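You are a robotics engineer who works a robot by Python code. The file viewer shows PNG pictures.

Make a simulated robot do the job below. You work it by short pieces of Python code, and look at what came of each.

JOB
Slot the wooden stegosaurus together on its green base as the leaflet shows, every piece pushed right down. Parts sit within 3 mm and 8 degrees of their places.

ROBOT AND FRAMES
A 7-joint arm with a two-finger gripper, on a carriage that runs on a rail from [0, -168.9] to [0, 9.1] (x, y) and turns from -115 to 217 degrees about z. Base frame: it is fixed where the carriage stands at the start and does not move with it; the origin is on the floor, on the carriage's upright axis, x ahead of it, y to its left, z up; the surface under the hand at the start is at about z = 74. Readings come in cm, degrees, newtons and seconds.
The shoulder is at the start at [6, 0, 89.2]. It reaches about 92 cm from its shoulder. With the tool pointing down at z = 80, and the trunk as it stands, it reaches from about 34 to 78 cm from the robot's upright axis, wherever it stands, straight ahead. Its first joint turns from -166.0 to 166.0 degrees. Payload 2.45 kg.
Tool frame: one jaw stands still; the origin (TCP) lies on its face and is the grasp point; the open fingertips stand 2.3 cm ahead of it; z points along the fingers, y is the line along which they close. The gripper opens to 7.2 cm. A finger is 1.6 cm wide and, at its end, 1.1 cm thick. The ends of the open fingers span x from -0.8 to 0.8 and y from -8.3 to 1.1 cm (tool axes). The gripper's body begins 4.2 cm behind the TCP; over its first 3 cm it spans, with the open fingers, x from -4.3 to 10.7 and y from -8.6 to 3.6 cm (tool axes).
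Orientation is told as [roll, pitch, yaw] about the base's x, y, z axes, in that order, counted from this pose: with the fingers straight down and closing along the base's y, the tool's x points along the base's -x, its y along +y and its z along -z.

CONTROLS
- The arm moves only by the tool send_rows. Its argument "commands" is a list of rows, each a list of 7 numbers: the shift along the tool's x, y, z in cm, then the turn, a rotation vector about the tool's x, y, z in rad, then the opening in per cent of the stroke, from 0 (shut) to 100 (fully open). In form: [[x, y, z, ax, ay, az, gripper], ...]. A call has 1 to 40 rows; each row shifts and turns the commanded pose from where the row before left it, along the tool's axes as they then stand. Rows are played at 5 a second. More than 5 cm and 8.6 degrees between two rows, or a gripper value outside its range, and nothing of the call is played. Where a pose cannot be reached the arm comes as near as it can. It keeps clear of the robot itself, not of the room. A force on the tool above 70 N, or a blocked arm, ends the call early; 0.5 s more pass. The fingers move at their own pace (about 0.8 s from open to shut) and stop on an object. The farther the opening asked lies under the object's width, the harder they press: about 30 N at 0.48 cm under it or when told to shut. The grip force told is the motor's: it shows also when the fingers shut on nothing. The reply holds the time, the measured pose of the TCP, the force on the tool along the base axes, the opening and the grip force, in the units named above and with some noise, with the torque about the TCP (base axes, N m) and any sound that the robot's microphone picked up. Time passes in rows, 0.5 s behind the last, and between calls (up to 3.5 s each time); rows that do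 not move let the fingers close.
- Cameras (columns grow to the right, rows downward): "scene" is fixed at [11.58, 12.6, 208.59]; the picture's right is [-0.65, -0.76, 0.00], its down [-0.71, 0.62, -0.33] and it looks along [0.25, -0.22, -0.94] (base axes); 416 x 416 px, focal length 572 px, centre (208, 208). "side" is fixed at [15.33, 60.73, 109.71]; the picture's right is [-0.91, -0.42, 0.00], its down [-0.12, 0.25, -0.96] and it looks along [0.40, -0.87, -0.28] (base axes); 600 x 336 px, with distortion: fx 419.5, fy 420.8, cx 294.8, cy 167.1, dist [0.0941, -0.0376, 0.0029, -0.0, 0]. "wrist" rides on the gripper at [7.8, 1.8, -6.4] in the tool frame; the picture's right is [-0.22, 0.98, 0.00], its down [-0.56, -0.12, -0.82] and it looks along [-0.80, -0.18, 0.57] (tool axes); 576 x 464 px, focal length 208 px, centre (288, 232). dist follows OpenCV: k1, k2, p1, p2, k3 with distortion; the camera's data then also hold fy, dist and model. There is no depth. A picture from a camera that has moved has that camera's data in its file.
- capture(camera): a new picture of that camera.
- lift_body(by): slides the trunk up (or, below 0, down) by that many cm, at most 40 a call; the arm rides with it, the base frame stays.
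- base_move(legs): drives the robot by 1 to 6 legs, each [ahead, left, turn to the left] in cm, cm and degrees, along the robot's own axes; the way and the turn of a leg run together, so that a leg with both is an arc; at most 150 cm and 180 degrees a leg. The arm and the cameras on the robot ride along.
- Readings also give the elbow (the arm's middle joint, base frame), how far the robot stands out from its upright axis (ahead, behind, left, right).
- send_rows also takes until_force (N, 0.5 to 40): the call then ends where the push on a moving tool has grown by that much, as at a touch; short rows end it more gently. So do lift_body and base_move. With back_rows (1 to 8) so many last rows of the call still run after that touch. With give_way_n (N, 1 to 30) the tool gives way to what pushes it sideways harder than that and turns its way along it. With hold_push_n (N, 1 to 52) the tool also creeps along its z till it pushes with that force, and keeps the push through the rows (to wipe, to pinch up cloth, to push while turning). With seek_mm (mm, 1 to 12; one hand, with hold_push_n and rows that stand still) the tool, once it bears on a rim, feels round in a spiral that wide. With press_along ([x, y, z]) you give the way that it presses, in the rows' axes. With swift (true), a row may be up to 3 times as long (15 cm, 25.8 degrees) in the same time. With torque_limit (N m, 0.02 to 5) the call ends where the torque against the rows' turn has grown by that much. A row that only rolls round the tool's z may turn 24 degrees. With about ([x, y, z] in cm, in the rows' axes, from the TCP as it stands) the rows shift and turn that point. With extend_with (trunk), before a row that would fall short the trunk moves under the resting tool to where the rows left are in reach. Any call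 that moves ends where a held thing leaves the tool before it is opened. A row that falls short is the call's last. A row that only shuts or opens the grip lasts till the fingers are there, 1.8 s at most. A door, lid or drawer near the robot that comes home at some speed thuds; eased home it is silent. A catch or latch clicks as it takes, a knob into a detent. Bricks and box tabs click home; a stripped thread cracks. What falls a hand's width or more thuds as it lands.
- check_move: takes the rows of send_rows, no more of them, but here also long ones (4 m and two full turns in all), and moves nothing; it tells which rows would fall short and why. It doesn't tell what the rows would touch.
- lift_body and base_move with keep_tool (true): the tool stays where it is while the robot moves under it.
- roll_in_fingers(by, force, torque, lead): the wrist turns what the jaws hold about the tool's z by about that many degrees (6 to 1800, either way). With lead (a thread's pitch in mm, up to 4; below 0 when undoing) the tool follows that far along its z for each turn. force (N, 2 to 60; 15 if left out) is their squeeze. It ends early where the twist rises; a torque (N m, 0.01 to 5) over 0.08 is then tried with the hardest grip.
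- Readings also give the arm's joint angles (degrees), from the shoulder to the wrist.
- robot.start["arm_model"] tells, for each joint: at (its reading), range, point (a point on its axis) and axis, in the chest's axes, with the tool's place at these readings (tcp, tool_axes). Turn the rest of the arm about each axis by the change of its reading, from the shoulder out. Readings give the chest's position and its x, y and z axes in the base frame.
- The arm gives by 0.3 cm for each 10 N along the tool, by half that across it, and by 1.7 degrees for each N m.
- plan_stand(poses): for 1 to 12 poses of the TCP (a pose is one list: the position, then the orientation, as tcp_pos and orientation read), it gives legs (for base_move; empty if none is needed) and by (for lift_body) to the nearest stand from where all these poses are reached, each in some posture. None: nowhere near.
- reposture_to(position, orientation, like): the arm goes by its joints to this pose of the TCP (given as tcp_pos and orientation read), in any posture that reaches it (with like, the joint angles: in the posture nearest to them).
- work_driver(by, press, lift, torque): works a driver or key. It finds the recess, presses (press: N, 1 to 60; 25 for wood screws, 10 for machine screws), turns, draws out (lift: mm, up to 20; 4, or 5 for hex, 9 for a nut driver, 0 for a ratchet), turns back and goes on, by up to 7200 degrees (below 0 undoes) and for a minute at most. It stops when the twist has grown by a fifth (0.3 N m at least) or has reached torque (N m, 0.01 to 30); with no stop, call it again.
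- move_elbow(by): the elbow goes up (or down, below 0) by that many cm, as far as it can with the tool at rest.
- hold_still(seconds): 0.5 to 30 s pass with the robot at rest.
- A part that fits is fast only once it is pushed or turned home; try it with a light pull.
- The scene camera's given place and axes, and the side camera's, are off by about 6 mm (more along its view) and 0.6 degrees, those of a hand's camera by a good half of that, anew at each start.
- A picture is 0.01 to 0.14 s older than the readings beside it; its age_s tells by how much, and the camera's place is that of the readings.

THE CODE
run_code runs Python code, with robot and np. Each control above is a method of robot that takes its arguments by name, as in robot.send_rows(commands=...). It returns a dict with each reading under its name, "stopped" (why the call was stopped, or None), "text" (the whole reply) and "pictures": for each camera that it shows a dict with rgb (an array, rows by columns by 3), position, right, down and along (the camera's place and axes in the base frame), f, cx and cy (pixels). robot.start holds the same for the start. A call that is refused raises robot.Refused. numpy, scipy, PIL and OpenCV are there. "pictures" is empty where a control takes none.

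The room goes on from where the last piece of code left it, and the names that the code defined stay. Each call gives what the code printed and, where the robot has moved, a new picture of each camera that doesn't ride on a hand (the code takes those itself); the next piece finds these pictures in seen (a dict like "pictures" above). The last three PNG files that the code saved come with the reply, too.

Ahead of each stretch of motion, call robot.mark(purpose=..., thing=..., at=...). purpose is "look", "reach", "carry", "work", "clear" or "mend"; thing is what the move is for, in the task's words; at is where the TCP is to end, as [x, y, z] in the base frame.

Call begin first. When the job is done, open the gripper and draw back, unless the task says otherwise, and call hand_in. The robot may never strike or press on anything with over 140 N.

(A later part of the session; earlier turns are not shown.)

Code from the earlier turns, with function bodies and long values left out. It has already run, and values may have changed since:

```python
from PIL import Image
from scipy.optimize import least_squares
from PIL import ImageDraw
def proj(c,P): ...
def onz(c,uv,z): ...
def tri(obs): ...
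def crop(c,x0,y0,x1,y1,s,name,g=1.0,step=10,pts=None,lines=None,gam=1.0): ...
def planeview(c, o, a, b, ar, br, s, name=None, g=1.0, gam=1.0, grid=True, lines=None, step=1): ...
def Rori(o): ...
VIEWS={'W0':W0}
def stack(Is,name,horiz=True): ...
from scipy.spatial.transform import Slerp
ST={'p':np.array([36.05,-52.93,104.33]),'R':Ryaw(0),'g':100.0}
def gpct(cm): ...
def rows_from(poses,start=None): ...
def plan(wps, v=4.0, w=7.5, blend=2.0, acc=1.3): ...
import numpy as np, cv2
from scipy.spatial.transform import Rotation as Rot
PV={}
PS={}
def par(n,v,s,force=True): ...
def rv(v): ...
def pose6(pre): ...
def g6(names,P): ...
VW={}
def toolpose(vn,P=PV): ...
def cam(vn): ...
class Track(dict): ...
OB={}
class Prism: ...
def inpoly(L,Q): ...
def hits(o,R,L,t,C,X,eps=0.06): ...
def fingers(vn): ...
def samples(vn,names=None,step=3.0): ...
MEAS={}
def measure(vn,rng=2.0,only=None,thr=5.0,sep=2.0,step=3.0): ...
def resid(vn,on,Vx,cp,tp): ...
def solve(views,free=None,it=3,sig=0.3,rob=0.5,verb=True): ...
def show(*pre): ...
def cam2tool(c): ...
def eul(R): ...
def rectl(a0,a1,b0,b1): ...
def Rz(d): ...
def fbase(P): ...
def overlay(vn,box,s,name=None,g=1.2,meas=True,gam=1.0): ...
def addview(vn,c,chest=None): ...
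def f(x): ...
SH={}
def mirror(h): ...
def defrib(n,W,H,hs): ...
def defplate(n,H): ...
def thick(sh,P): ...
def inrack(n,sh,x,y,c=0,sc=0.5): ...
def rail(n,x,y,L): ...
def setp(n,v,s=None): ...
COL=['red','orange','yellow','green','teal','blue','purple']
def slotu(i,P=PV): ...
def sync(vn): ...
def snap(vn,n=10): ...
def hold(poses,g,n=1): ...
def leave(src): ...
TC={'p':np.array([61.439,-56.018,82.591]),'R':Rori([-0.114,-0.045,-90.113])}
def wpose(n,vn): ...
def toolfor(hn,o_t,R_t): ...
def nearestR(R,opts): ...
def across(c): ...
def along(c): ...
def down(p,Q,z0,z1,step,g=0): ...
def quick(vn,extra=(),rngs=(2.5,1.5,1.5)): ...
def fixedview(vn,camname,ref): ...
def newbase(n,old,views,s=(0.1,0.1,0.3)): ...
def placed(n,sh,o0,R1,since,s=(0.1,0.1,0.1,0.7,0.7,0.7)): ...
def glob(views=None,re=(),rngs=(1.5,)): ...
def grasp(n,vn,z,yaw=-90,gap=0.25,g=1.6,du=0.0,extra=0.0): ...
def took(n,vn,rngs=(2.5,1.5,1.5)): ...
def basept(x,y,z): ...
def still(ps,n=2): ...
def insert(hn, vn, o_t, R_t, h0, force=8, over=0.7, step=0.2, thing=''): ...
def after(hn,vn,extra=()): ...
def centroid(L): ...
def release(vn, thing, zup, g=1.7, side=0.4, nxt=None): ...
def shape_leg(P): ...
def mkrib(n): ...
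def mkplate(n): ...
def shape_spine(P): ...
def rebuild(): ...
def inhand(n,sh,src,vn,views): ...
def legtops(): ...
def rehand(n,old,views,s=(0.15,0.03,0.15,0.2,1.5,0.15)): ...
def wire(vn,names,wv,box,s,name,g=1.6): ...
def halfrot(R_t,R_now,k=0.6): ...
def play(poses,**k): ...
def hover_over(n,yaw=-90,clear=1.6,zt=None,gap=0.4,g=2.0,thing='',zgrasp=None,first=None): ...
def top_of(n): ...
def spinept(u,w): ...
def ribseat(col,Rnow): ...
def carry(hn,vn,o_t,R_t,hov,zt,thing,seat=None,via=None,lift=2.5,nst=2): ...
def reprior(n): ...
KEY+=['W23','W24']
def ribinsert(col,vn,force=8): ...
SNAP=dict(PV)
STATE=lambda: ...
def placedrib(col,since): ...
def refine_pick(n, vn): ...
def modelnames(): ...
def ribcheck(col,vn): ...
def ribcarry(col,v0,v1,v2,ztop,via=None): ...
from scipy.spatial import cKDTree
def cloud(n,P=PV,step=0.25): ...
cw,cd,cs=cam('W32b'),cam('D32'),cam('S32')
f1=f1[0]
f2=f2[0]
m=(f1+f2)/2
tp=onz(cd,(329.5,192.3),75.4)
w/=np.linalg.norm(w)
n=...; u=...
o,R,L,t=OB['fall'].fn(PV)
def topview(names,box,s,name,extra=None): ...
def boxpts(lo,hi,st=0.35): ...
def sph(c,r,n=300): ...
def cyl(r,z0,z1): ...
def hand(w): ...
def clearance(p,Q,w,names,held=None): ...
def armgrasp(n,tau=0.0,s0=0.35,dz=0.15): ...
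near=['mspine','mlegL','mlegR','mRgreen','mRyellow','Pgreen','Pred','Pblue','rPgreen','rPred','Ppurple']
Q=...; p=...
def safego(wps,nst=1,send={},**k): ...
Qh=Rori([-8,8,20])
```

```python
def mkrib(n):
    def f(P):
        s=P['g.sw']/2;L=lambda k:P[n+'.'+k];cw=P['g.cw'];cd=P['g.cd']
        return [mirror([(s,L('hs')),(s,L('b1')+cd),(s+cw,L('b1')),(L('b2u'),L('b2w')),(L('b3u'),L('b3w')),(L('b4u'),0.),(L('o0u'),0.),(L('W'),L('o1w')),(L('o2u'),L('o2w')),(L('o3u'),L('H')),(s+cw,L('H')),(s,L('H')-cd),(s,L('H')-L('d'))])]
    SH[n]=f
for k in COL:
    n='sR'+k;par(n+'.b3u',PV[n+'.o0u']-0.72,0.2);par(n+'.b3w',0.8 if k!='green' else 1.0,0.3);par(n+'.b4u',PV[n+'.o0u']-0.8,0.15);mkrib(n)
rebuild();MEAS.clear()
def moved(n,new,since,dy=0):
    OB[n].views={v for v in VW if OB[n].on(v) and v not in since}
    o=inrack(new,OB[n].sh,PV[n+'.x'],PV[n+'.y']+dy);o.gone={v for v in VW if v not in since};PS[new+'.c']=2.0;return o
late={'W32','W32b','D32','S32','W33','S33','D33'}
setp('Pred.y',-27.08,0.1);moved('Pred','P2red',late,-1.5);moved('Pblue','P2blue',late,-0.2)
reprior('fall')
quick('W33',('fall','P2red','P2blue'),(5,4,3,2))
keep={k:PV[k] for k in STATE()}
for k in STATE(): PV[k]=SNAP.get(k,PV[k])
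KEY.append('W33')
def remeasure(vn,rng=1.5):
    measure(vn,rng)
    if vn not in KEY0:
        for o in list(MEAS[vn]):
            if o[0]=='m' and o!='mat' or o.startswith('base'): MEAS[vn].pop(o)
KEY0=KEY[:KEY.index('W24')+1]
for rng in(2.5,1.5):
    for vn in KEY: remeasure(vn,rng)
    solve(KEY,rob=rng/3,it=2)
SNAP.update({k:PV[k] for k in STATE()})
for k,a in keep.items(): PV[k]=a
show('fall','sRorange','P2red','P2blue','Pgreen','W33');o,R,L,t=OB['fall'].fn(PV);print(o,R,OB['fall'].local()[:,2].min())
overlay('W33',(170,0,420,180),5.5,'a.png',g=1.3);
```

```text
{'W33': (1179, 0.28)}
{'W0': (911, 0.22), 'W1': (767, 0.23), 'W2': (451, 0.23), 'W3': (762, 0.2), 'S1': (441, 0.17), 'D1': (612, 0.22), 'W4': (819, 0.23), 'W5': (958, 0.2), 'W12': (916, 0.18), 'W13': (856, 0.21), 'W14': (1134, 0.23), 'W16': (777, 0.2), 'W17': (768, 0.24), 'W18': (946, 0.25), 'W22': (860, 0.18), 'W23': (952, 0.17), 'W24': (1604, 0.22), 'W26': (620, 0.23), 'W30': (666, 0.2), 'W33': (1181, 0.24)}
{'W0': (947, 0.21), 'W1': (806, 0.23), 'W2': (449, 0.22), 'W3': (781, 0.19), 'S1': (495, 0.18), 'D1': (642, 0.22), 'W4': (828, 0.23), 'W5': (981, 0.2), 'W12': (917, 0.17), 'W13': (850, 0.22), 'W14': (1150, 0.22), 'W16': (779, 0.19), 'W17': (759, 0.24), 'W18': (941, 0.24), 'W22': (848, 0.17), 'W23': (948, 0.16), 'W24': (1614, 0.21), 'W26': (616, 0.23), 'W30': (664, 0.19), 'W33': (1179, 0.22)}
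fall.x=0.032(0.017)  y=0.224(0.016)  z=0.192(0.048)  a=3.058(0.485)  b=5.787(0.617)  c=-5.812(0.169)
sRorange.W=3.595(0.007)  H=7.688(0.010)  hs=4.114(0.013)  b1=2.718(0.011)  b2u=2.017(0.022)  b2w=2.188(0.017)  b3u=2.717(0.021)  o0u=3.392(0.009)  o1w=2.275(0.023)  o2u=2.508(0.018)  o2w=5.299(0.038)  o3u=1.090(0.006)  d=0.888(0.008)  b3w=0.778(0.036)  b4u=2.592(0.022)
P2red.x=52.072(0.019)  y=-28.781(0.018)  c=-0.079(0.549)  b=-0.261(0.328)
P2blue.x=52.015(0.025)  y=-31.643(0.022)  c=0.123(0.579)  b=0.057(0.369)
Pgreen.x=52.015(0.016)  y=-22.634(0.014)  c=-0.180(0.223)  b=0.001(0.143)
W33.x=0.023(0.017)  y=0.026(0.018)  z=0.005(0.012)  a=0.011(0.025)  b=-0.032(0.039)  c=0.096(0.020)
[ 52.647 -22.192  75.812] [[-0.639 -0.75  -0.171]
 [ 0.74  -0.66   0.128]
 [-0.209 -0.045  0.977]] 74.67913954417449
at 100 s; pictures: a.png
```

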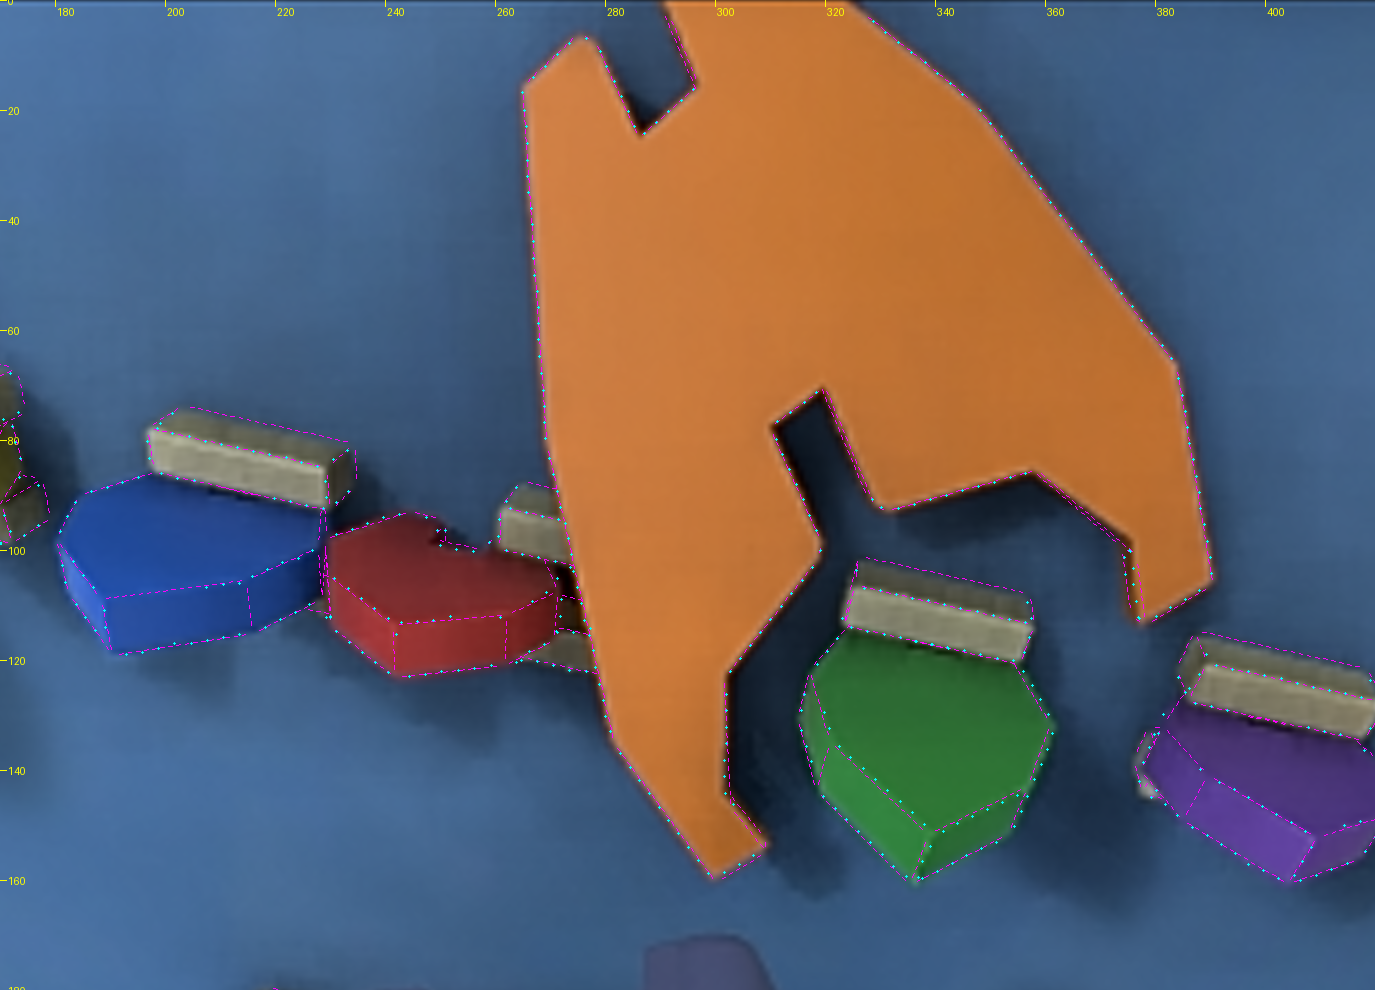

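```python
print(centroid(SH['sRorange'](PV)[0]))
I1=planeview(cam('S1'),[0,0,74.1],[0,-1,0],[1,0,0],(-45,0),(15,60),17,None,1.5,step=5)
I2=planeview(cam('W26'),[0,0,74.1],[0,-1,0],[1,0,0],(48,70),(20,42),35,None,1.1,step=1)
stack([I1,I2],'a.png')
I1=planeview(cam('W18'),[0,0,74.1],[0,-1,0],[1,0,0],(15,45),(20,30),50,None,1.1,step=1)
I2=planeview(cam('D1'),[0,18.0,0],[-1,0,0],[0,0,1],(-66,-36),(72,77),50,None,1.7,step=1)
stack([I1,I2],'b.png',False)
crop(cam('D1'),330,230,430,336,9,'c.png',1.6)
Qside=np.c_[[0,1,0],[0,0,1],[1,0,0]]
print(eul(Qside))
for y in(25,28):
    print(robot.plan_stand(poses=[[21.6,y,74.7,*map(float,eul(Rot.from_rotvec([0,0.001,0]).as_matrix()@Qside))],[29.6,y-3,76.2,0,0,0]])['text'])
```

```text
(array([-0.   ,  4.061]), np.float64(29.274635808615724))
[ 90.   0. -90.]
legs: []
by: 0.0
legs: []
by: 0.0
at 100 s; pictures: scene, side, a.png, b.png, c.png
```

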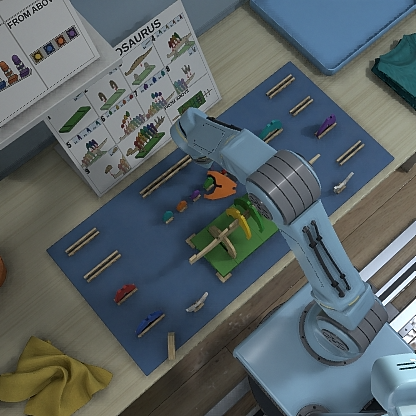

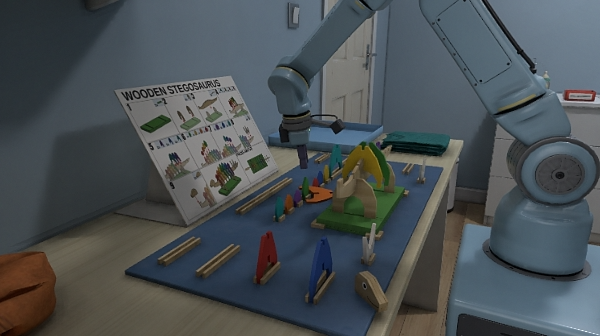

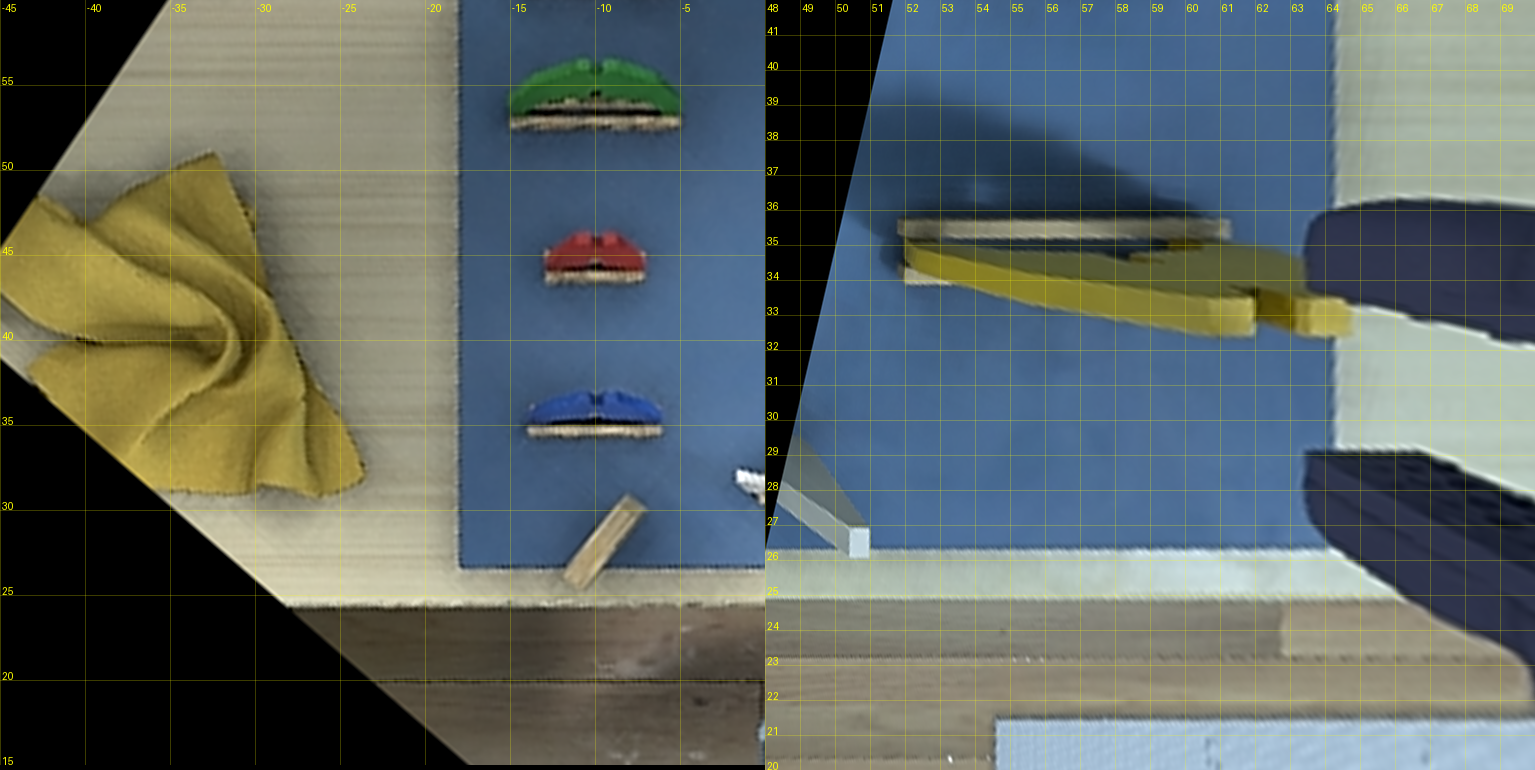

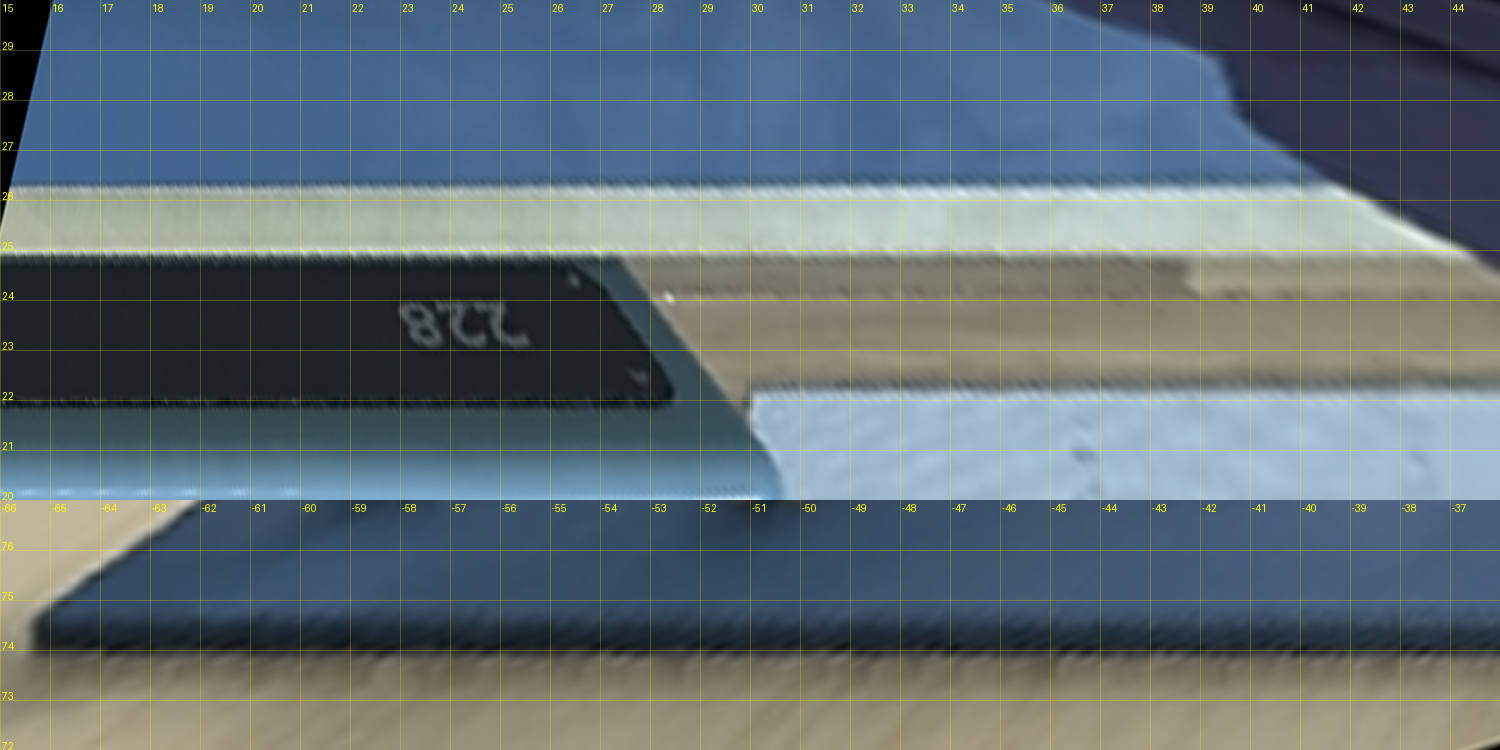

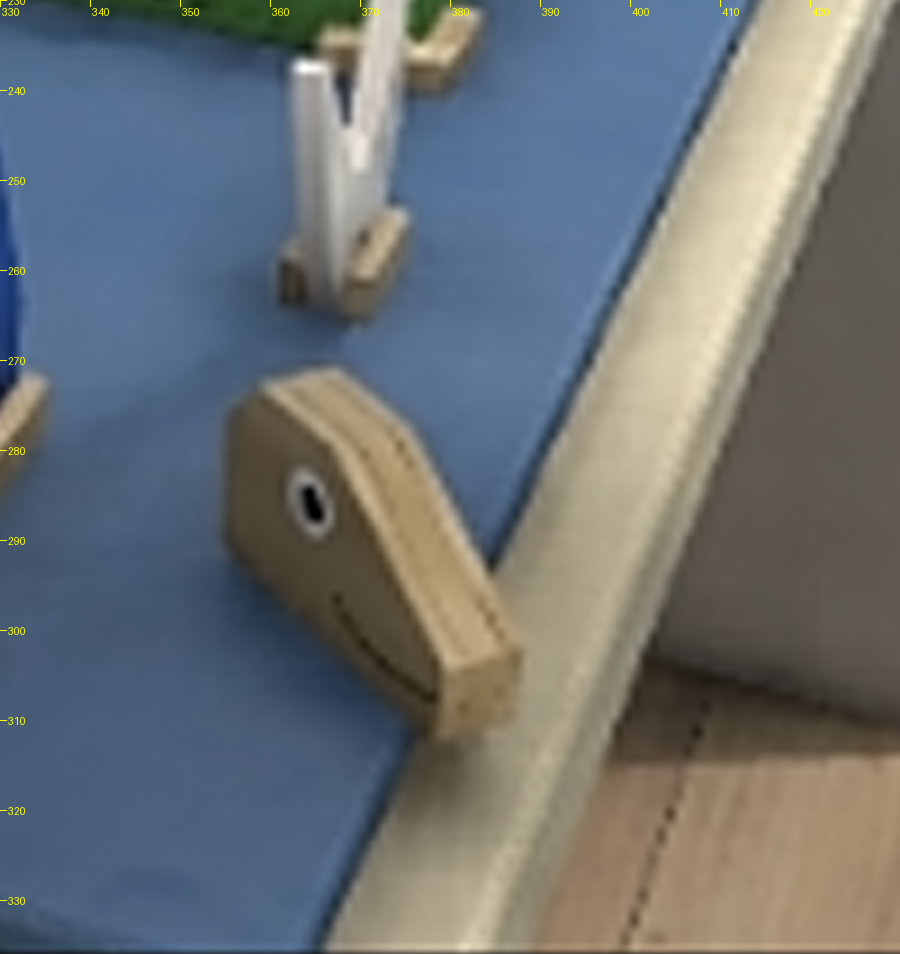

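```python
def footgrasp(n,tau=0.0,dz=0.1,wc=-0.05):
    o,R,L,t=OB[n].fn(PV);u,w,nn=R.T;S=lambda k:PV['sRorange.'+k]
    a=np.array([S('b4u'),0]);b=np.array([S('b3u'),S('b3w')]);e=(b-a)/np.linalg.norm(b-a)
    c=np.array([S('o0u'),0]);d=np.array([S('W'),S('o1w')]);e2=(d-c)/np.linalg.norm(d-c);em=(0.4*e+0.6*e2);em/=np.linalg.norm(em)
    q=a+em*wc;W3=lambda v:-u*v[0]+w*v[1]
    s=W3(em);out=W3([em[1],-em[0]]);z=-(nn*np.cos(np.radians(tau))+s*np.sin(np.radians(tau)));y=-out;x=np.cross(y,z)
    Q=np.c_[x,y,z];p=o+W3(q)-z*(2.3-t/2-dz);return p,Q
near=['mspine','mlegL','mlegR','mRgreen','mRyellow','Pgreen','P2red','P2blue','rPgreen','rPred','Ppurple']
for tau in(0,-5,-8):
    p,Q=footgrasp('fall',tau);print(tau,p,eul(Q),clearance(p,Q,1.5,near));print(clearance(p+Q[:,1]*0.25,Q,1.5,near+['fall']))
```

```text
0 [ 54.01  -23.829  78.224] [-12.281  -1.167  47.909] {'fix': ('Pgreen', 0.07, 75.72), 'mov': ('rPred', 2.21, 76.28), 'body': ('Pgreen', 1.77, 81.5), 'cam': ('mlegR', 2.87, 81.89), 'wrist': ('mRgreen', 5.05, 85.26)}
{'fix': ('rPgreen', 0.03, 75.66), 'mov': ('fall', 0.46, 76.23), 'body': ('Pgreen', 1.78, 81.45), 'cam': ('mlegR', 2.8, 81.84), 'wrist': ('mRgreen', 4.86, 85.21)}
-5 [ 54.123 -23.706  78.22 ] [-12.304   3.718  46.844] {'fix': ('Pgreen', 0.08, 75.68), 'mov': ('rPred', 2.19, 76.24), 'body': ('Pgreen', 1.83, 81.27), 'cam': ('mRgreen', 2.95, 82.6), 'wrist': ('mRgreen', 5.68, 85.2)}
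{'fix': ('Pgreen', 0.07, 75.63), 'mov': ('fall', 0.46, 76.19), 'body': ('Pgreen', 1.84, 81.22), 'cam': ('mRgreen', 2.71, 82.55), 'wrist': ('mRgreen', 5.5, 85.15)}
-8 [ 54.192 -23.634  78.211] [-12.362   6.649  46.201] {'fix': ('Pgreen', 0.13, 75.64), 'mov': ('rPred', 2.19, 76.21), 'body': ('Pgreen', 1.9, 81.02), 'cam': ('mRgreen', 2.91, 83.0), 'wrist': ('mRgreen', 6.09, 85.05)}
{'fix': ('Pgreen', 0.06, 75.59), 'mov': ('fall', 0.46, 76.15), 'body': ('Pgreen', 1.91, 80.97), 'cam': ('mRgreen', 2.66, 82.95), 'wrist': ('mRgreen', 5.93, 85.0)}
at 100 s; pictures: none, as the robot has not moved
```

```python
def footgrasp2(n,roll,tau,wc,dz=0.1):
    p,Q=footgrasp(n,tau,dz,wc);c=p+Q[:,2]*(2.3-0.29-dz);Q2=Q@rv([np.radians(roll),0,0]);return c-Q2[:,2]*(2.3-0.29-dz),Q2
for roll in(-8,-12):
  for tau in(-3,-10):
    for wc in(-0.05,-0.2):
        p,Q=footgrasp2('fall',roll,tau,wc);a=clearance(p+Q[:,1]*0.2,Q,1.4,near);print(roll,tau,wc,eul(Q),a['fix'],a['cam'],a['body'],clearance(p+Q[:,1]*0.2,Q,1.4,['fall'])['fix'],clearance(p+Q[:,1]*0.2,Q,1.4,['Pgreen'])['fix'])
```

```text
-8 -3 -0.05 [-4.284  1.764 47.271] ('Pgreen', 0.12, 75.84) ('mlegR', 3.89, 82.76) ('Pgreen', 2.13, 82.03) ('fall', 0.18, 75.84) ('Pgreen', 0.12, 75.84)
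-8 -3 -0.2 [-4.284  1.764 47.271] ('Pgreen', 0.2, 75.85) ('mRgreen', 4.01, 82.76) ('Pgreen', 2.13, 82.03) ('fall', 0.17, 75.85) ('Pgreen', 0.2, 75.85)
-8 -10 -0.05 [-4.42   8.602 45.768] ('rPgreen', 0.34, 75.75) ('mRgreen', 3.99, 83.69) ('Pgreen', 2.23, 81.45) ('fall', 0.19, 75.75) ('Pgreen', 0.37, 75.75)
-8 -10 -0.2 [-4.42   8.602 45.768] ('rPgreen', 0.36, 75.75) ('mRgreen', 3.99, 83.69) ('Pgreen', 2.26, 81.45) ('fall', 0.17, 75.75) ('Pgreen', 0.44, 75.75)
-12 -3 -0.05 [-0.284  1.764 47.271] ('Pgreen', 0.26, 75.94) ('mlegR', 4.22, 82.95) ('Pgreen', 2.31, 82.31) ('fall', 0.16, 75.94) ('Pgreen', 0.26, 75.94)
-12 -3 -0.2 [-0.284  1.764 47.271] ('Pgreen', 0.35, 75.94) ('mlegR', 4.33, 82.95) ('Pgreen', 2.32, 82.32) ('fall', 0.15, 75.94) ('Pgreen', 0.35, 75.94)
-12 -10 -0.05 [-0.42   8.602 45.768] ('Pgreen', 0.41, 75.84) ('mRgreen', 4.63, 83.85) ('Pgreen', 2.39, 81.73) ('fall', 0.17, 75.84) ('Pgreen', 0.41, 75.84)
-12 -10 -0.2 [-0.42   8.602 45.768] ('rPgreen', 0.44, 75.85) ('mRgreen', 4.64, 83.85) ('Pgreen', 2.42, 81.73) ('fall', 0.16, 75.85) ('Pgreen', 0.54, 75.85)
at 100 s; pictures: none, as the robot has not moved
```

```python
sync('W33')
p,Q=footgrasp2('fall',-8,-8,-0.05,0.12);pg=p+Q[:,1]*0.2
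ps=plan([(pg-Q[:,2]*3.2+[0.15,0,0],Q,gpct(1.45),1.0),(pg-Q[:,2]*1.5,Q,None)],v=2.0,acc=0.8)
for a in ps[::2]+[(pg-Q[:,2]*0.7,Q,gpct(1.45)),(pg,Q,gpct(1.45))]:
    c=clearance(a[0],a[1],a[2]*0.072,near+['fall']);print(a[0],min(c.values(),key=lambda v:v[1]))
robot.mark(purpose='mend',thing='fallen orange rib, pinched by its foot',at=list(map(float,p)))
r=play(still(ps,1));snap('W34');quick('W34');print(toolpose('W34')[0]-(pg-Q[:,2]*1.5))
overlay('W34',(150,40,400,260),5,'a.png',g=1.3);
```

```text
pose W33 [ 53.551 -24.515  84.17 ] [-7.992  7.778 19.881]
[ 53.607 -24.439  84.003] ('Pgreen', 1.96, 81.48)
[ 53.983 -23.917  82.86 ] ('Pgreen', 1.12, 80.37)
[ 54.408 -23.323  81.218] ('Pgreen', 0.68, 78.76)
[ 54.277 -23.475  79.7  ] ('Pgreen', 0.3, 77.24)
[ 54.257 -23.584  78.908] ('fall', 0.19, 76.45)
[ 54.24  -23.679  78.215] ('fall', 0.19, 75.76)
t 102.1 tcp [54.45, -23.43, 79.6] [-4.5, 6.9, 46.4] F [-1.2, -0.3, 0.1] M [0.02, 0.01, -0.03] w 1.45 0.2 q [-3.2, 34.0, -2.6, 107.9, -22.5, 46.9, -49.9] stop None
    ["joints allow a turn about the tool's z of: [350.0, -150.0]"]
   cmd [ 54.277 -23.475  79.7  ] rows 8 chest [-0.0, -21.98, 89.11]
   chain [ 54.308 -23.365  79.726] [-4.27   6.851 46.331] err [ 0.142 -0.065 -0.126]
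read W34 [ 54.4   -23.441  79.633] [-4.471  6.918 46.359] err vs cmd [ 0.122  0.034 -0.068] [-0.27   0.108  0.171]
{'W34': (1011, 0.3)}
{'W34': (1011, 0.3)}
[ 0.125  0.001 -0.05 ]
at 102 s; pictures: scene, side, a.png
```

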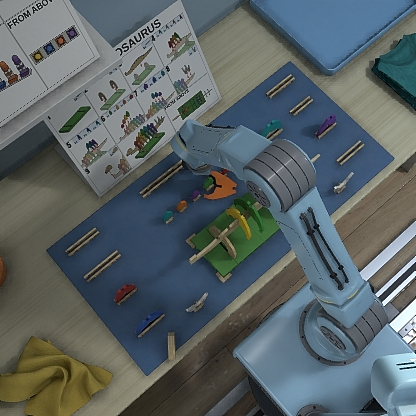

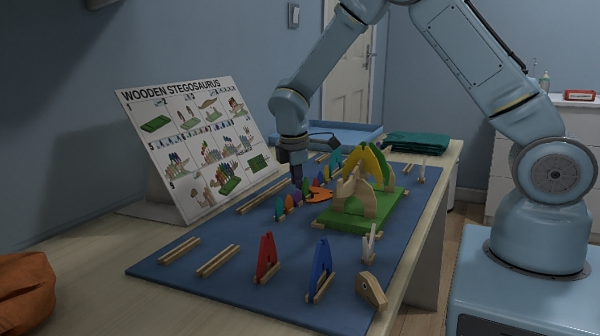

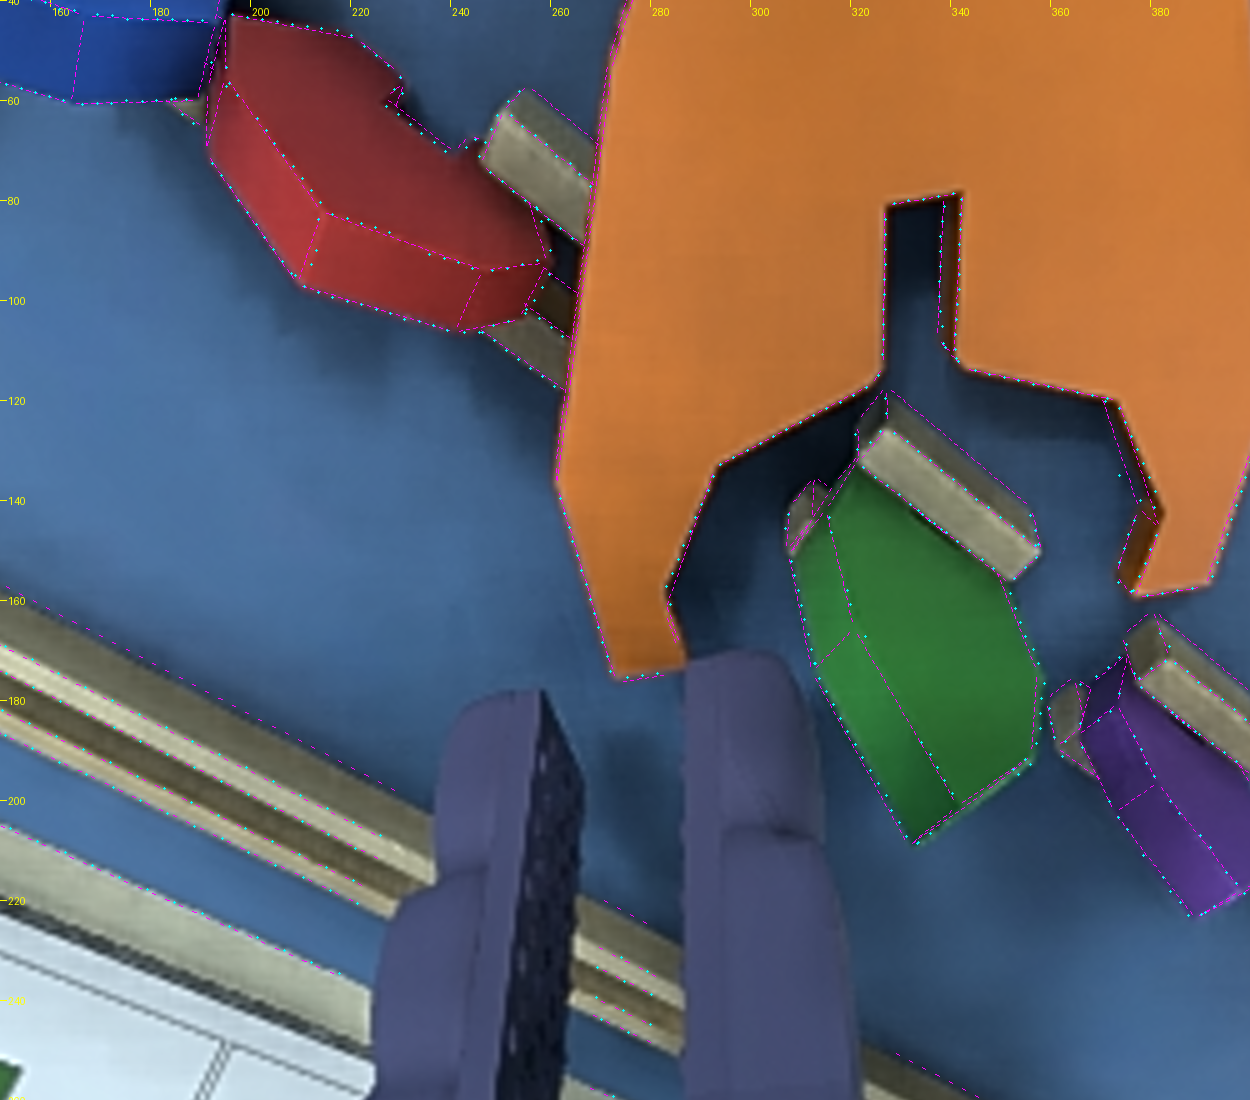

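```python
sync('W34');g=gpct(1.45);pf=p+Q[:,1]*0.04
r=play([(pg-Q[:,2]*0.9,Q,g),(pg-Q[:,2]*0.35,Q,g),(pg-Q[:,1]*0.05,Q,g),(pf,Q,g),(pf,Q,gpct(0.9)),(pf,Q,0)])
snap('W35');leave('fall');OB['fall'].views.discard('W35')
def freehand(n,sh,o,R,vn,s=(0.3,0.3,0.3,8,8,8),piv=(0,0,2.0)):
    p_,Q_=toolpose(vn);o0=Q_.T@(o-p_);R1=Q_.T@R;pv=np.array(piv,float)
    for k,ss in zip('xyzabc',s): par(n+'.'+k,0,ss)
    names=pose6(n)
    def f(P):
        t,A=g6(names,P);return pv+A@(o0-pv)+t,A@R1,SH[sh](P),thick(sh,P)
    ob=Prism(n,f,views={vn},tool=True);ob.sh=sh;return ob
freehand('hfall','sRorange',*OB['fall'].fn(PV)[:2],'W35',piv=(0.4,-0.4,1.9))
overlay('W35',(150,0,450,260),4.2,'a.png',g=1.3,meas=False);
```

```text
pose W34 [ 54.402 -23.474  79.65 ] [-4.478  6.902 46.309]
t 103.8 tcp [54.34, -23.52, 78.32] [-4.4, 6.4, 46.3] F [-0.3, 0.4, 1.4] M [-0.01, -0.03, 0.01] w 0.85 29.1 q [-2.6, 35.0, -2.4, 108.9, -21.8, 44.1, -49.2] stop None
    ['mean force: [-0.25, -0.1, -0.18]', "joints allow a turn about the tool's z of: [350.0, -150.0]"]
   cmd [ 54.356 -23.788  78.227] rows 6 chest [-0.01, -21.98, 89.11]
   chain [ 54.258 -23.675  78.302] [-4.155  6.599 46.222] err [0.082 0.155 0.018]
read W35 [ 54.274 -23.671  78.341] [-4.432  6.431 46.342] err vs cmd [-0.081  0.117  0.114] [ 0.109 -0.201  0.149]
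at 104 s; pictures: scene, side, a.png
```

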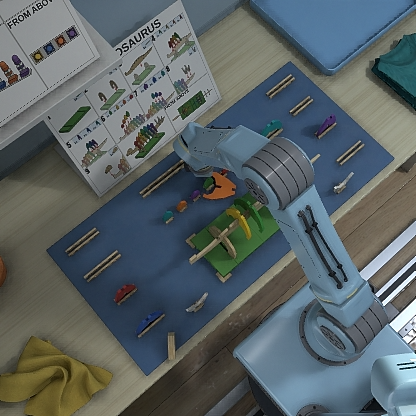

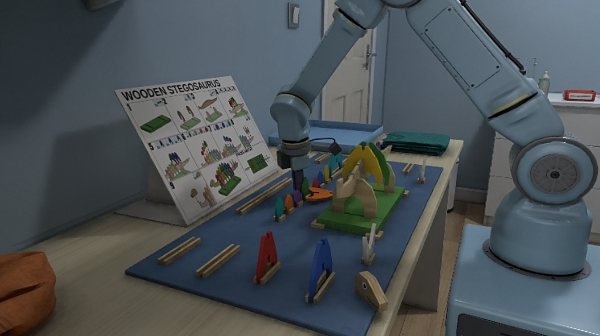

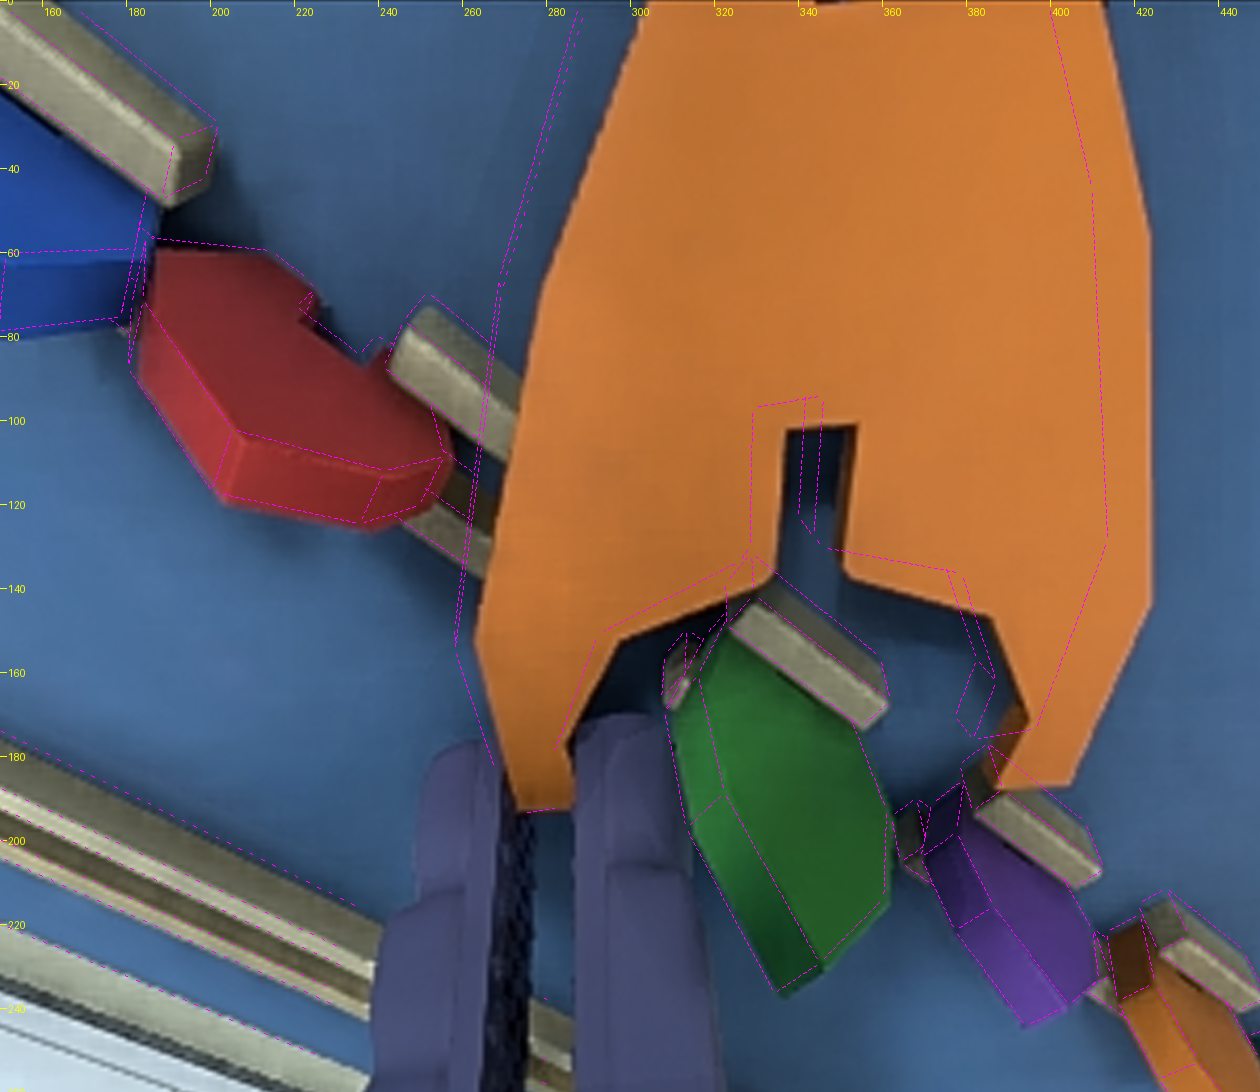

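```python
def ptfit(n,vn,corr,side=1):
    names=pose6(n)
    def f(x):
        for k,v in zip(names,x): PV[k]=v
        o,R=wpose(n,vn);X=np.array([o+R@[u,w,side*PV['g.t']/2] for (u,w),_ in corr]);return np.r_[(proj(cam(vn),X)-[c[1] for c in corr]).ravel(),x/np.array([PS[k] for k in names])*0.5]
    s=least_squares(f,np.array([PV[k] for k in names]));f(s.x);reprior(n);print('pt fit',s.x,np.abs(s.fun[:-6]).max())
OB['hfall'].fit=False;quick('W35',(),(3,2,1.5));OB['hfall'].fit=True
ptfit('hfall','W35',[((-.34,4.114),(337.2,102)),((.34,4.114),(354.5,100.7)),((-2.017,2.188),(297.5,152)),((2.017,2.188),(386,146.5)),((-3.595,2.275),(262.5,152)),((3.595,2.275),(424,143.5)),((3.39,0),(405,186.5)),((2.59,0),(387.5,187.5)),((-2.508,5.3),(279,68)),((2.508,5.3),(424,56))])
quick('W35',('hfall',),(2,1.5));print(OB['hfall'].fn(PV)[:2],wpose('hfall','W35'))
sync('W35');p0,Q0=ST['p'].copy(),ST['R'].copy()
near=['mspine','mlegL','mlegR','mRgreen','mRyellow','Pgreen','P2red','P2blue','Ppurple','Porange','Pteal']
for dz in(0,0.5,1,2,3,4,5,6):
    c=clearance(p0+np.array([-0.0,-0.04,1])*dz,Q0,0.85,near,'hfall');print(dz,c['held'],c['fix'],c['cam'])
overlay('W35',(150,0,450,260),4.2,'a.png',g=1.3);
```

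```text
{'W35': (877, 0.34)}
pt fit [-0.076  0.13   0.075 -8.267 -3.302  1.017] 1.588045160110937
{'W35': (1099, 0.31)}
(array([-0.377,  2.537,  1.939]), array([[-0.134,  0.973,  0.189],
       [ 0.991,  0.136,  0.004],
       [-0.022,  0.187, -0.982]])) (array([ 52.611, -22.006,  76.183]), array([[-0.628, -0.77 , -0.112],
       [ 0.775, -0.632, -0.001],
       [-0.07 , -0.088,  0.994]]))
pose W35 [ 54.238 -23.746  78.342] [-4.458  6.401 46.355]
0 ('Pgreen', 0.61, 75.15) ('Pgreen', 0.28, 75.89) ('mRgreen', 4.04, 83.5)
0.5 ('Pgreen', 0.51, 75.65) ('Pgreen', 0.26, 76.39) ('mRgreen', 4.2, 84.0)
1 ('Pgreen', 0.52, 76.15) ('Pgreen', 0.28, 76.89) ('mRgreen', 4.35, 84.5)
2 ('Pgreen', 0.68, 77.15) ('Pgreen', 0.51, 77.89) ('mRgreen', 4.67, 85.5)
3 ('Pgreen', 0.87, 78.15) ('Pgreen', 0.67, 78.89) ('mRgreen', 4.99, 86.5)
4 ('Pgreen', 1.33, 79.15) ('Pgreen', 1.11, 79.89) ('mRgreen', 5.35, 87.5)
5 ('Pgreen', 1.76, 80.15) ('Pgreen', 1.57, 80.89) ('mRgreen', 5.84, 88.5)
6 ('Pgreen', 2.24, 81.15) ('Pgreen', 2.27, 81.89) ('mRgreen', 6.33, 89.5)
at 104 s; pictures: a.png
```

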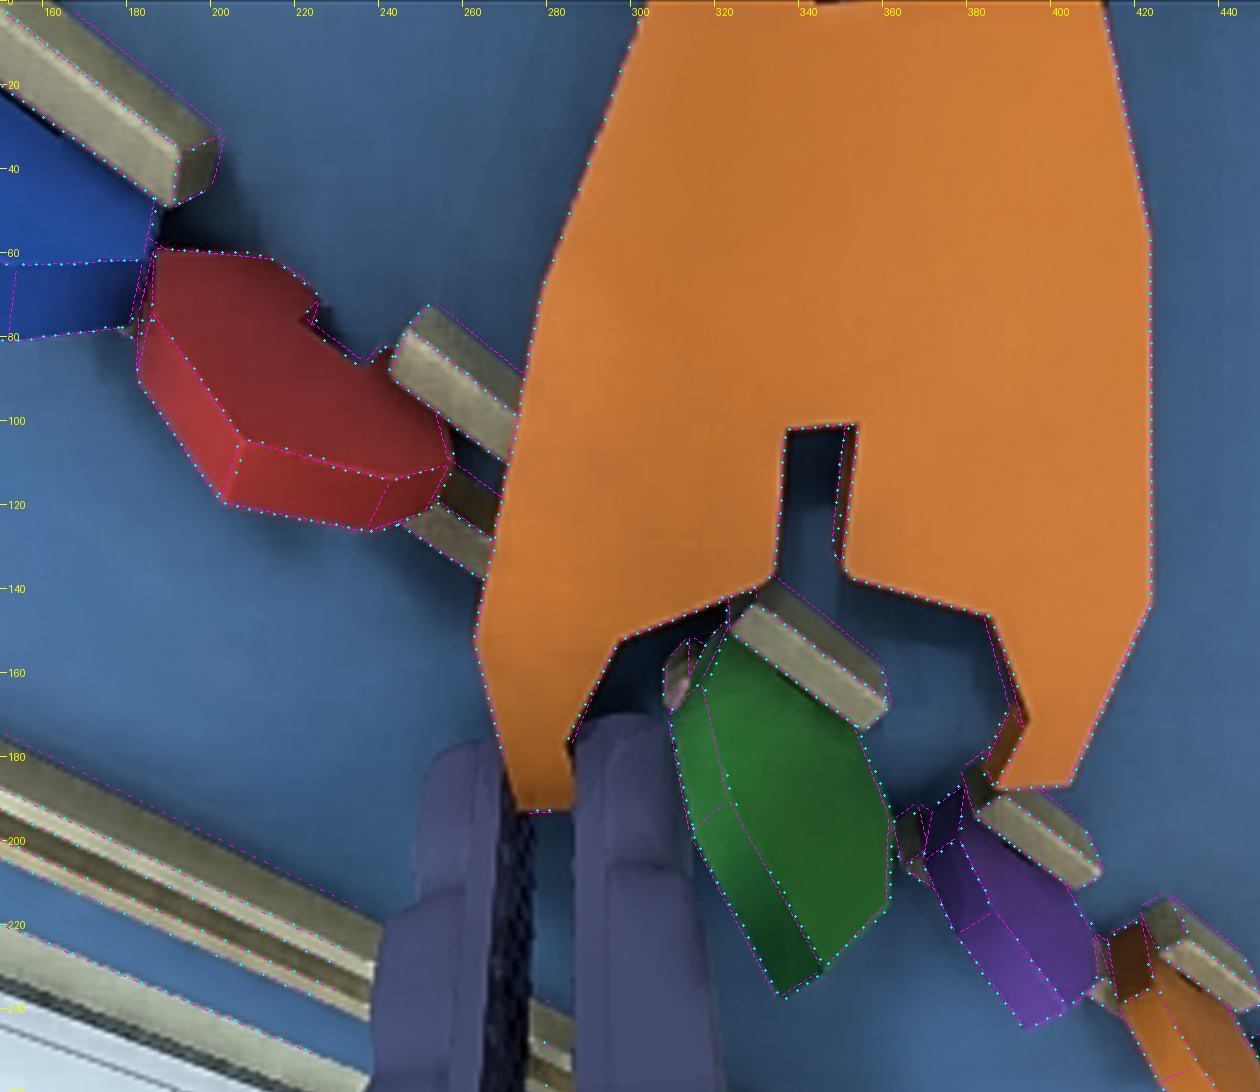

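```python
robot.mark(purpose='mend',thing='orange rib, lifted clear of the plates',at=list(map(float,p0+[0.2,-0.3,8.5])))
r=safego([(p0+[0.03,-0.12,3.5],None,0,1),(p0+[0.3,-0.2,8.5],None,0)],v=1.5,acc=0.4)
snap('W36');prev=OB['hfall'].fn(PV)[:2];OB['hfall'].views.add('W36');reprior('hfall');quick('W36',('hfall',),(3,2,1.5))
o,R=OB['hfall'].fn(PV)[:2];print('creep',o-prev[0],np.degrees(Rot.from_matrix(R@prev[1].T).as_rotvec()))
overlay('W36',(100,0,500,260),3.6,'a.png',g=1.3);
```

```text
t 106.1 tcp [54.62, -23.99, 86.86] [-4.4, 6.4, 46.3] F [-0.7, -0.4, -0.3] M [-0.02, 0.01, 0.0] w 0.85 28.6 q [-1.8, 27.5, -1.7, 104.0, -24.7, 58.6, -56.2] stop None
    ["joints allow a turn about the tool's z of: [360.0, -130.0]"]
   cmd [ 54.538 -23.946  86.842] rows 11 chest [-0.01, -21.98, 89.11]
   chain [ 54.61  -23.885  86.8  ] [-4.155  6.599 46.222] err [ 0.01  -0.105  0.06 ]
read W36 [ 54.604 -24.005  86.849] [-4.447  6.405 46.368] err vs cmd [ 0.066 -0.058  0.007] [0.005 0.011 0.012]
{'W36': (766, 0.23)}
creep [ 0.005 -0.008 -0.011] [ 0.191 -0.096  0.221]
at 106 s; pictures: scene, side, a.png
```

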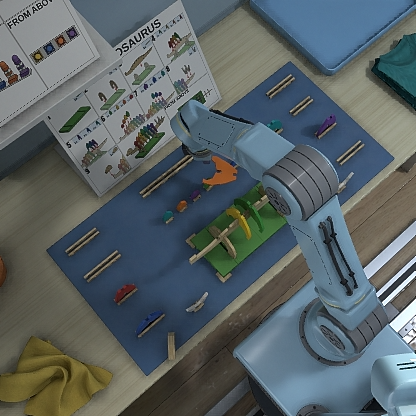

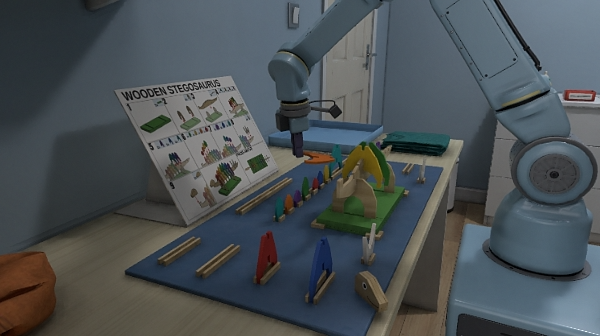

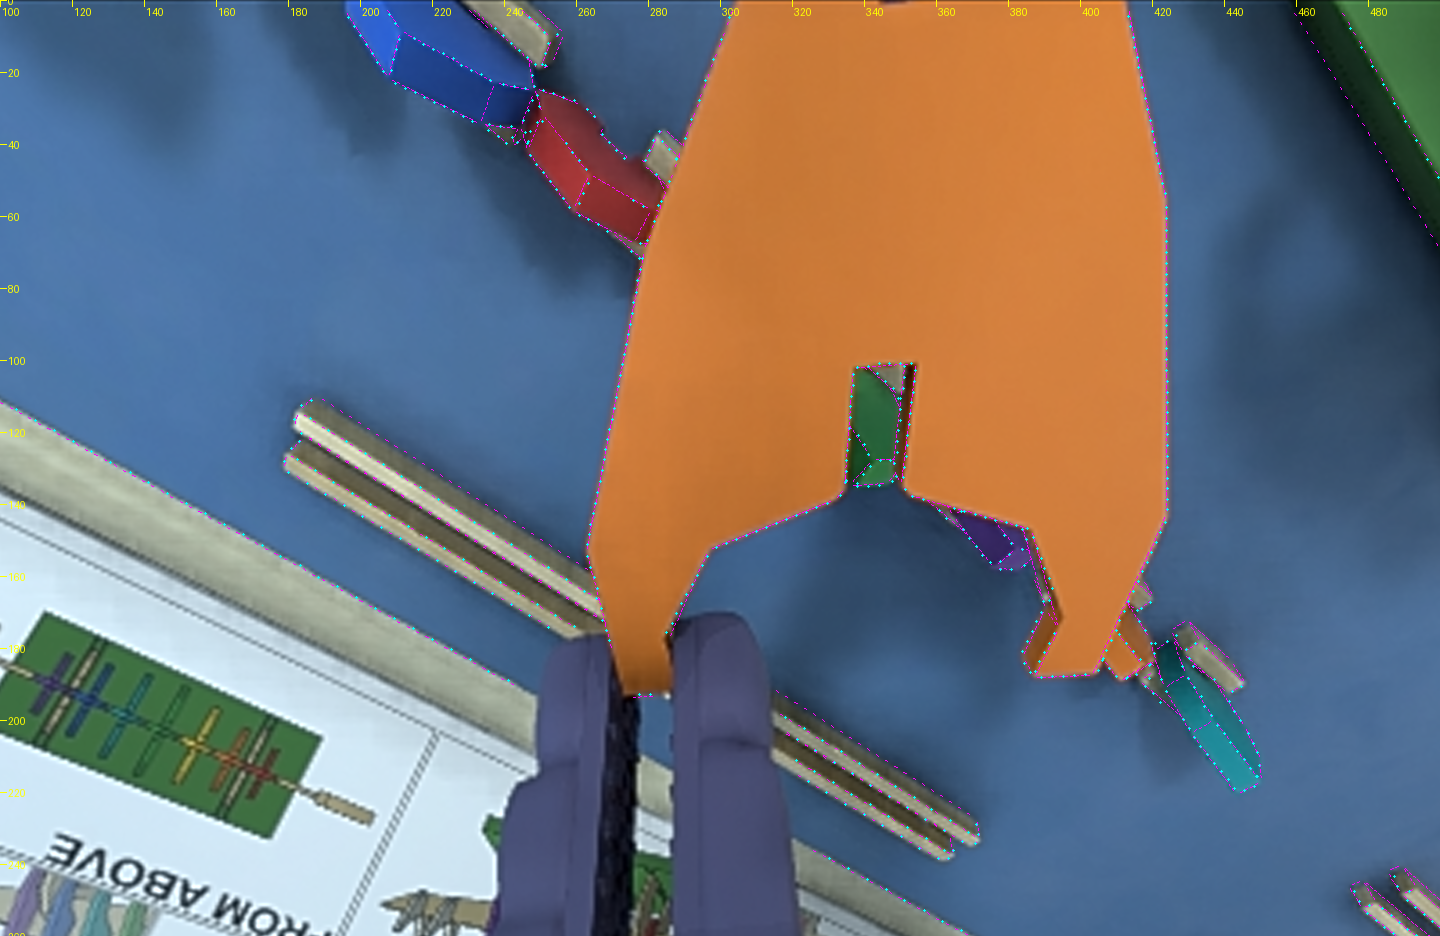

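```python
sync('W36')
Rflat=np.c_[[0,1,0],[-1,0,0],[0,0,1.]]
pt,Qt=toolfor('hfall',np.array([30.3,23.6,74.29]),Rflat);print(pt,eul(Qt))
near=['mspine','mlegL','mRgreen','mRyellow','Rred','Rblue','Pgreen','Pteal','mat']
def pathclear(ps,w,names,held=None,every=1):
    T={n:cKDTree(cloud(n,step=0.3)) for n in names if n!='mat'};parts=hand(w)
    if held: parts['held']=cloud(held)
    res={}
    pr=(ST['p'],ST['R'])
    for i,b in enumerate(ps):
        for t in(0.5,1.0):
            Q=Slerp([0,1],Rot.from_matrix([pr[1],b[1]]))(t).as_matrix();p=pr[0]*(1-t)+b[0]*t
            for k,P in parts.items():
                X=P[::every]@Q.T+p
                for n in T:
                    d=T[n].query(X,distance_upper_bound=5)[0].min()
                    if d<res.get((k,n),(5,))[0]: res[(k,n)]=(round(float(d),2),i+1)
        pr=b
    print('closest',sorted(res.items(),key=lambda kv:kv[1])[:6])
Qm=Slerp([0,1],Rot.from_matrix([ST['R'],Qt]))(0.55).as_matrix()
ps=plan([([54.5,2,87.5],Qm,0,10),([38,21,87.5],Qt,0,5),(pt+[0,0,6],Qt,0,2),(pt+[0,0,1.5],Qt,0)],v=2.8,acc=0.7)
pathclear(ps,0.85,near,'hfall');print(len(ps),robot.check_move(commands=rows_from(ps))['text'])
print(clearance(pt,Qt,1.4,['Rblue','mat']))
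```

```text
pose W36 [ 54.591 -24.016  86.853] [-4.446  6.423 46.384]
[30.656 21.08  76.233] [ 0.48  10.96   8.096]
closest [(('body', 'Rblue'), (0.8, 27)), (('held', 'Rred'), (3.26, 13)), (('held', 'mRgreen'), (3.28, 3)), (('mov', 'Rred'), (3.59, 17)), (('held', 'Rblue'), (3.61, 17)), (('fix', 'Rred'), (3.74, 16))]
27 every row is in reach
{'fix': ('mat', 2.87, 73.82), 'mov': ('mat', 0.34, 73.8), 'body': ('Rblue', 0.09, 79.47), 'cam': ('mat', 8.73, 82.16), 'wrist': ('Rblue', 5.39, 83.43)}
at 106 s; pictures: scene, side
```

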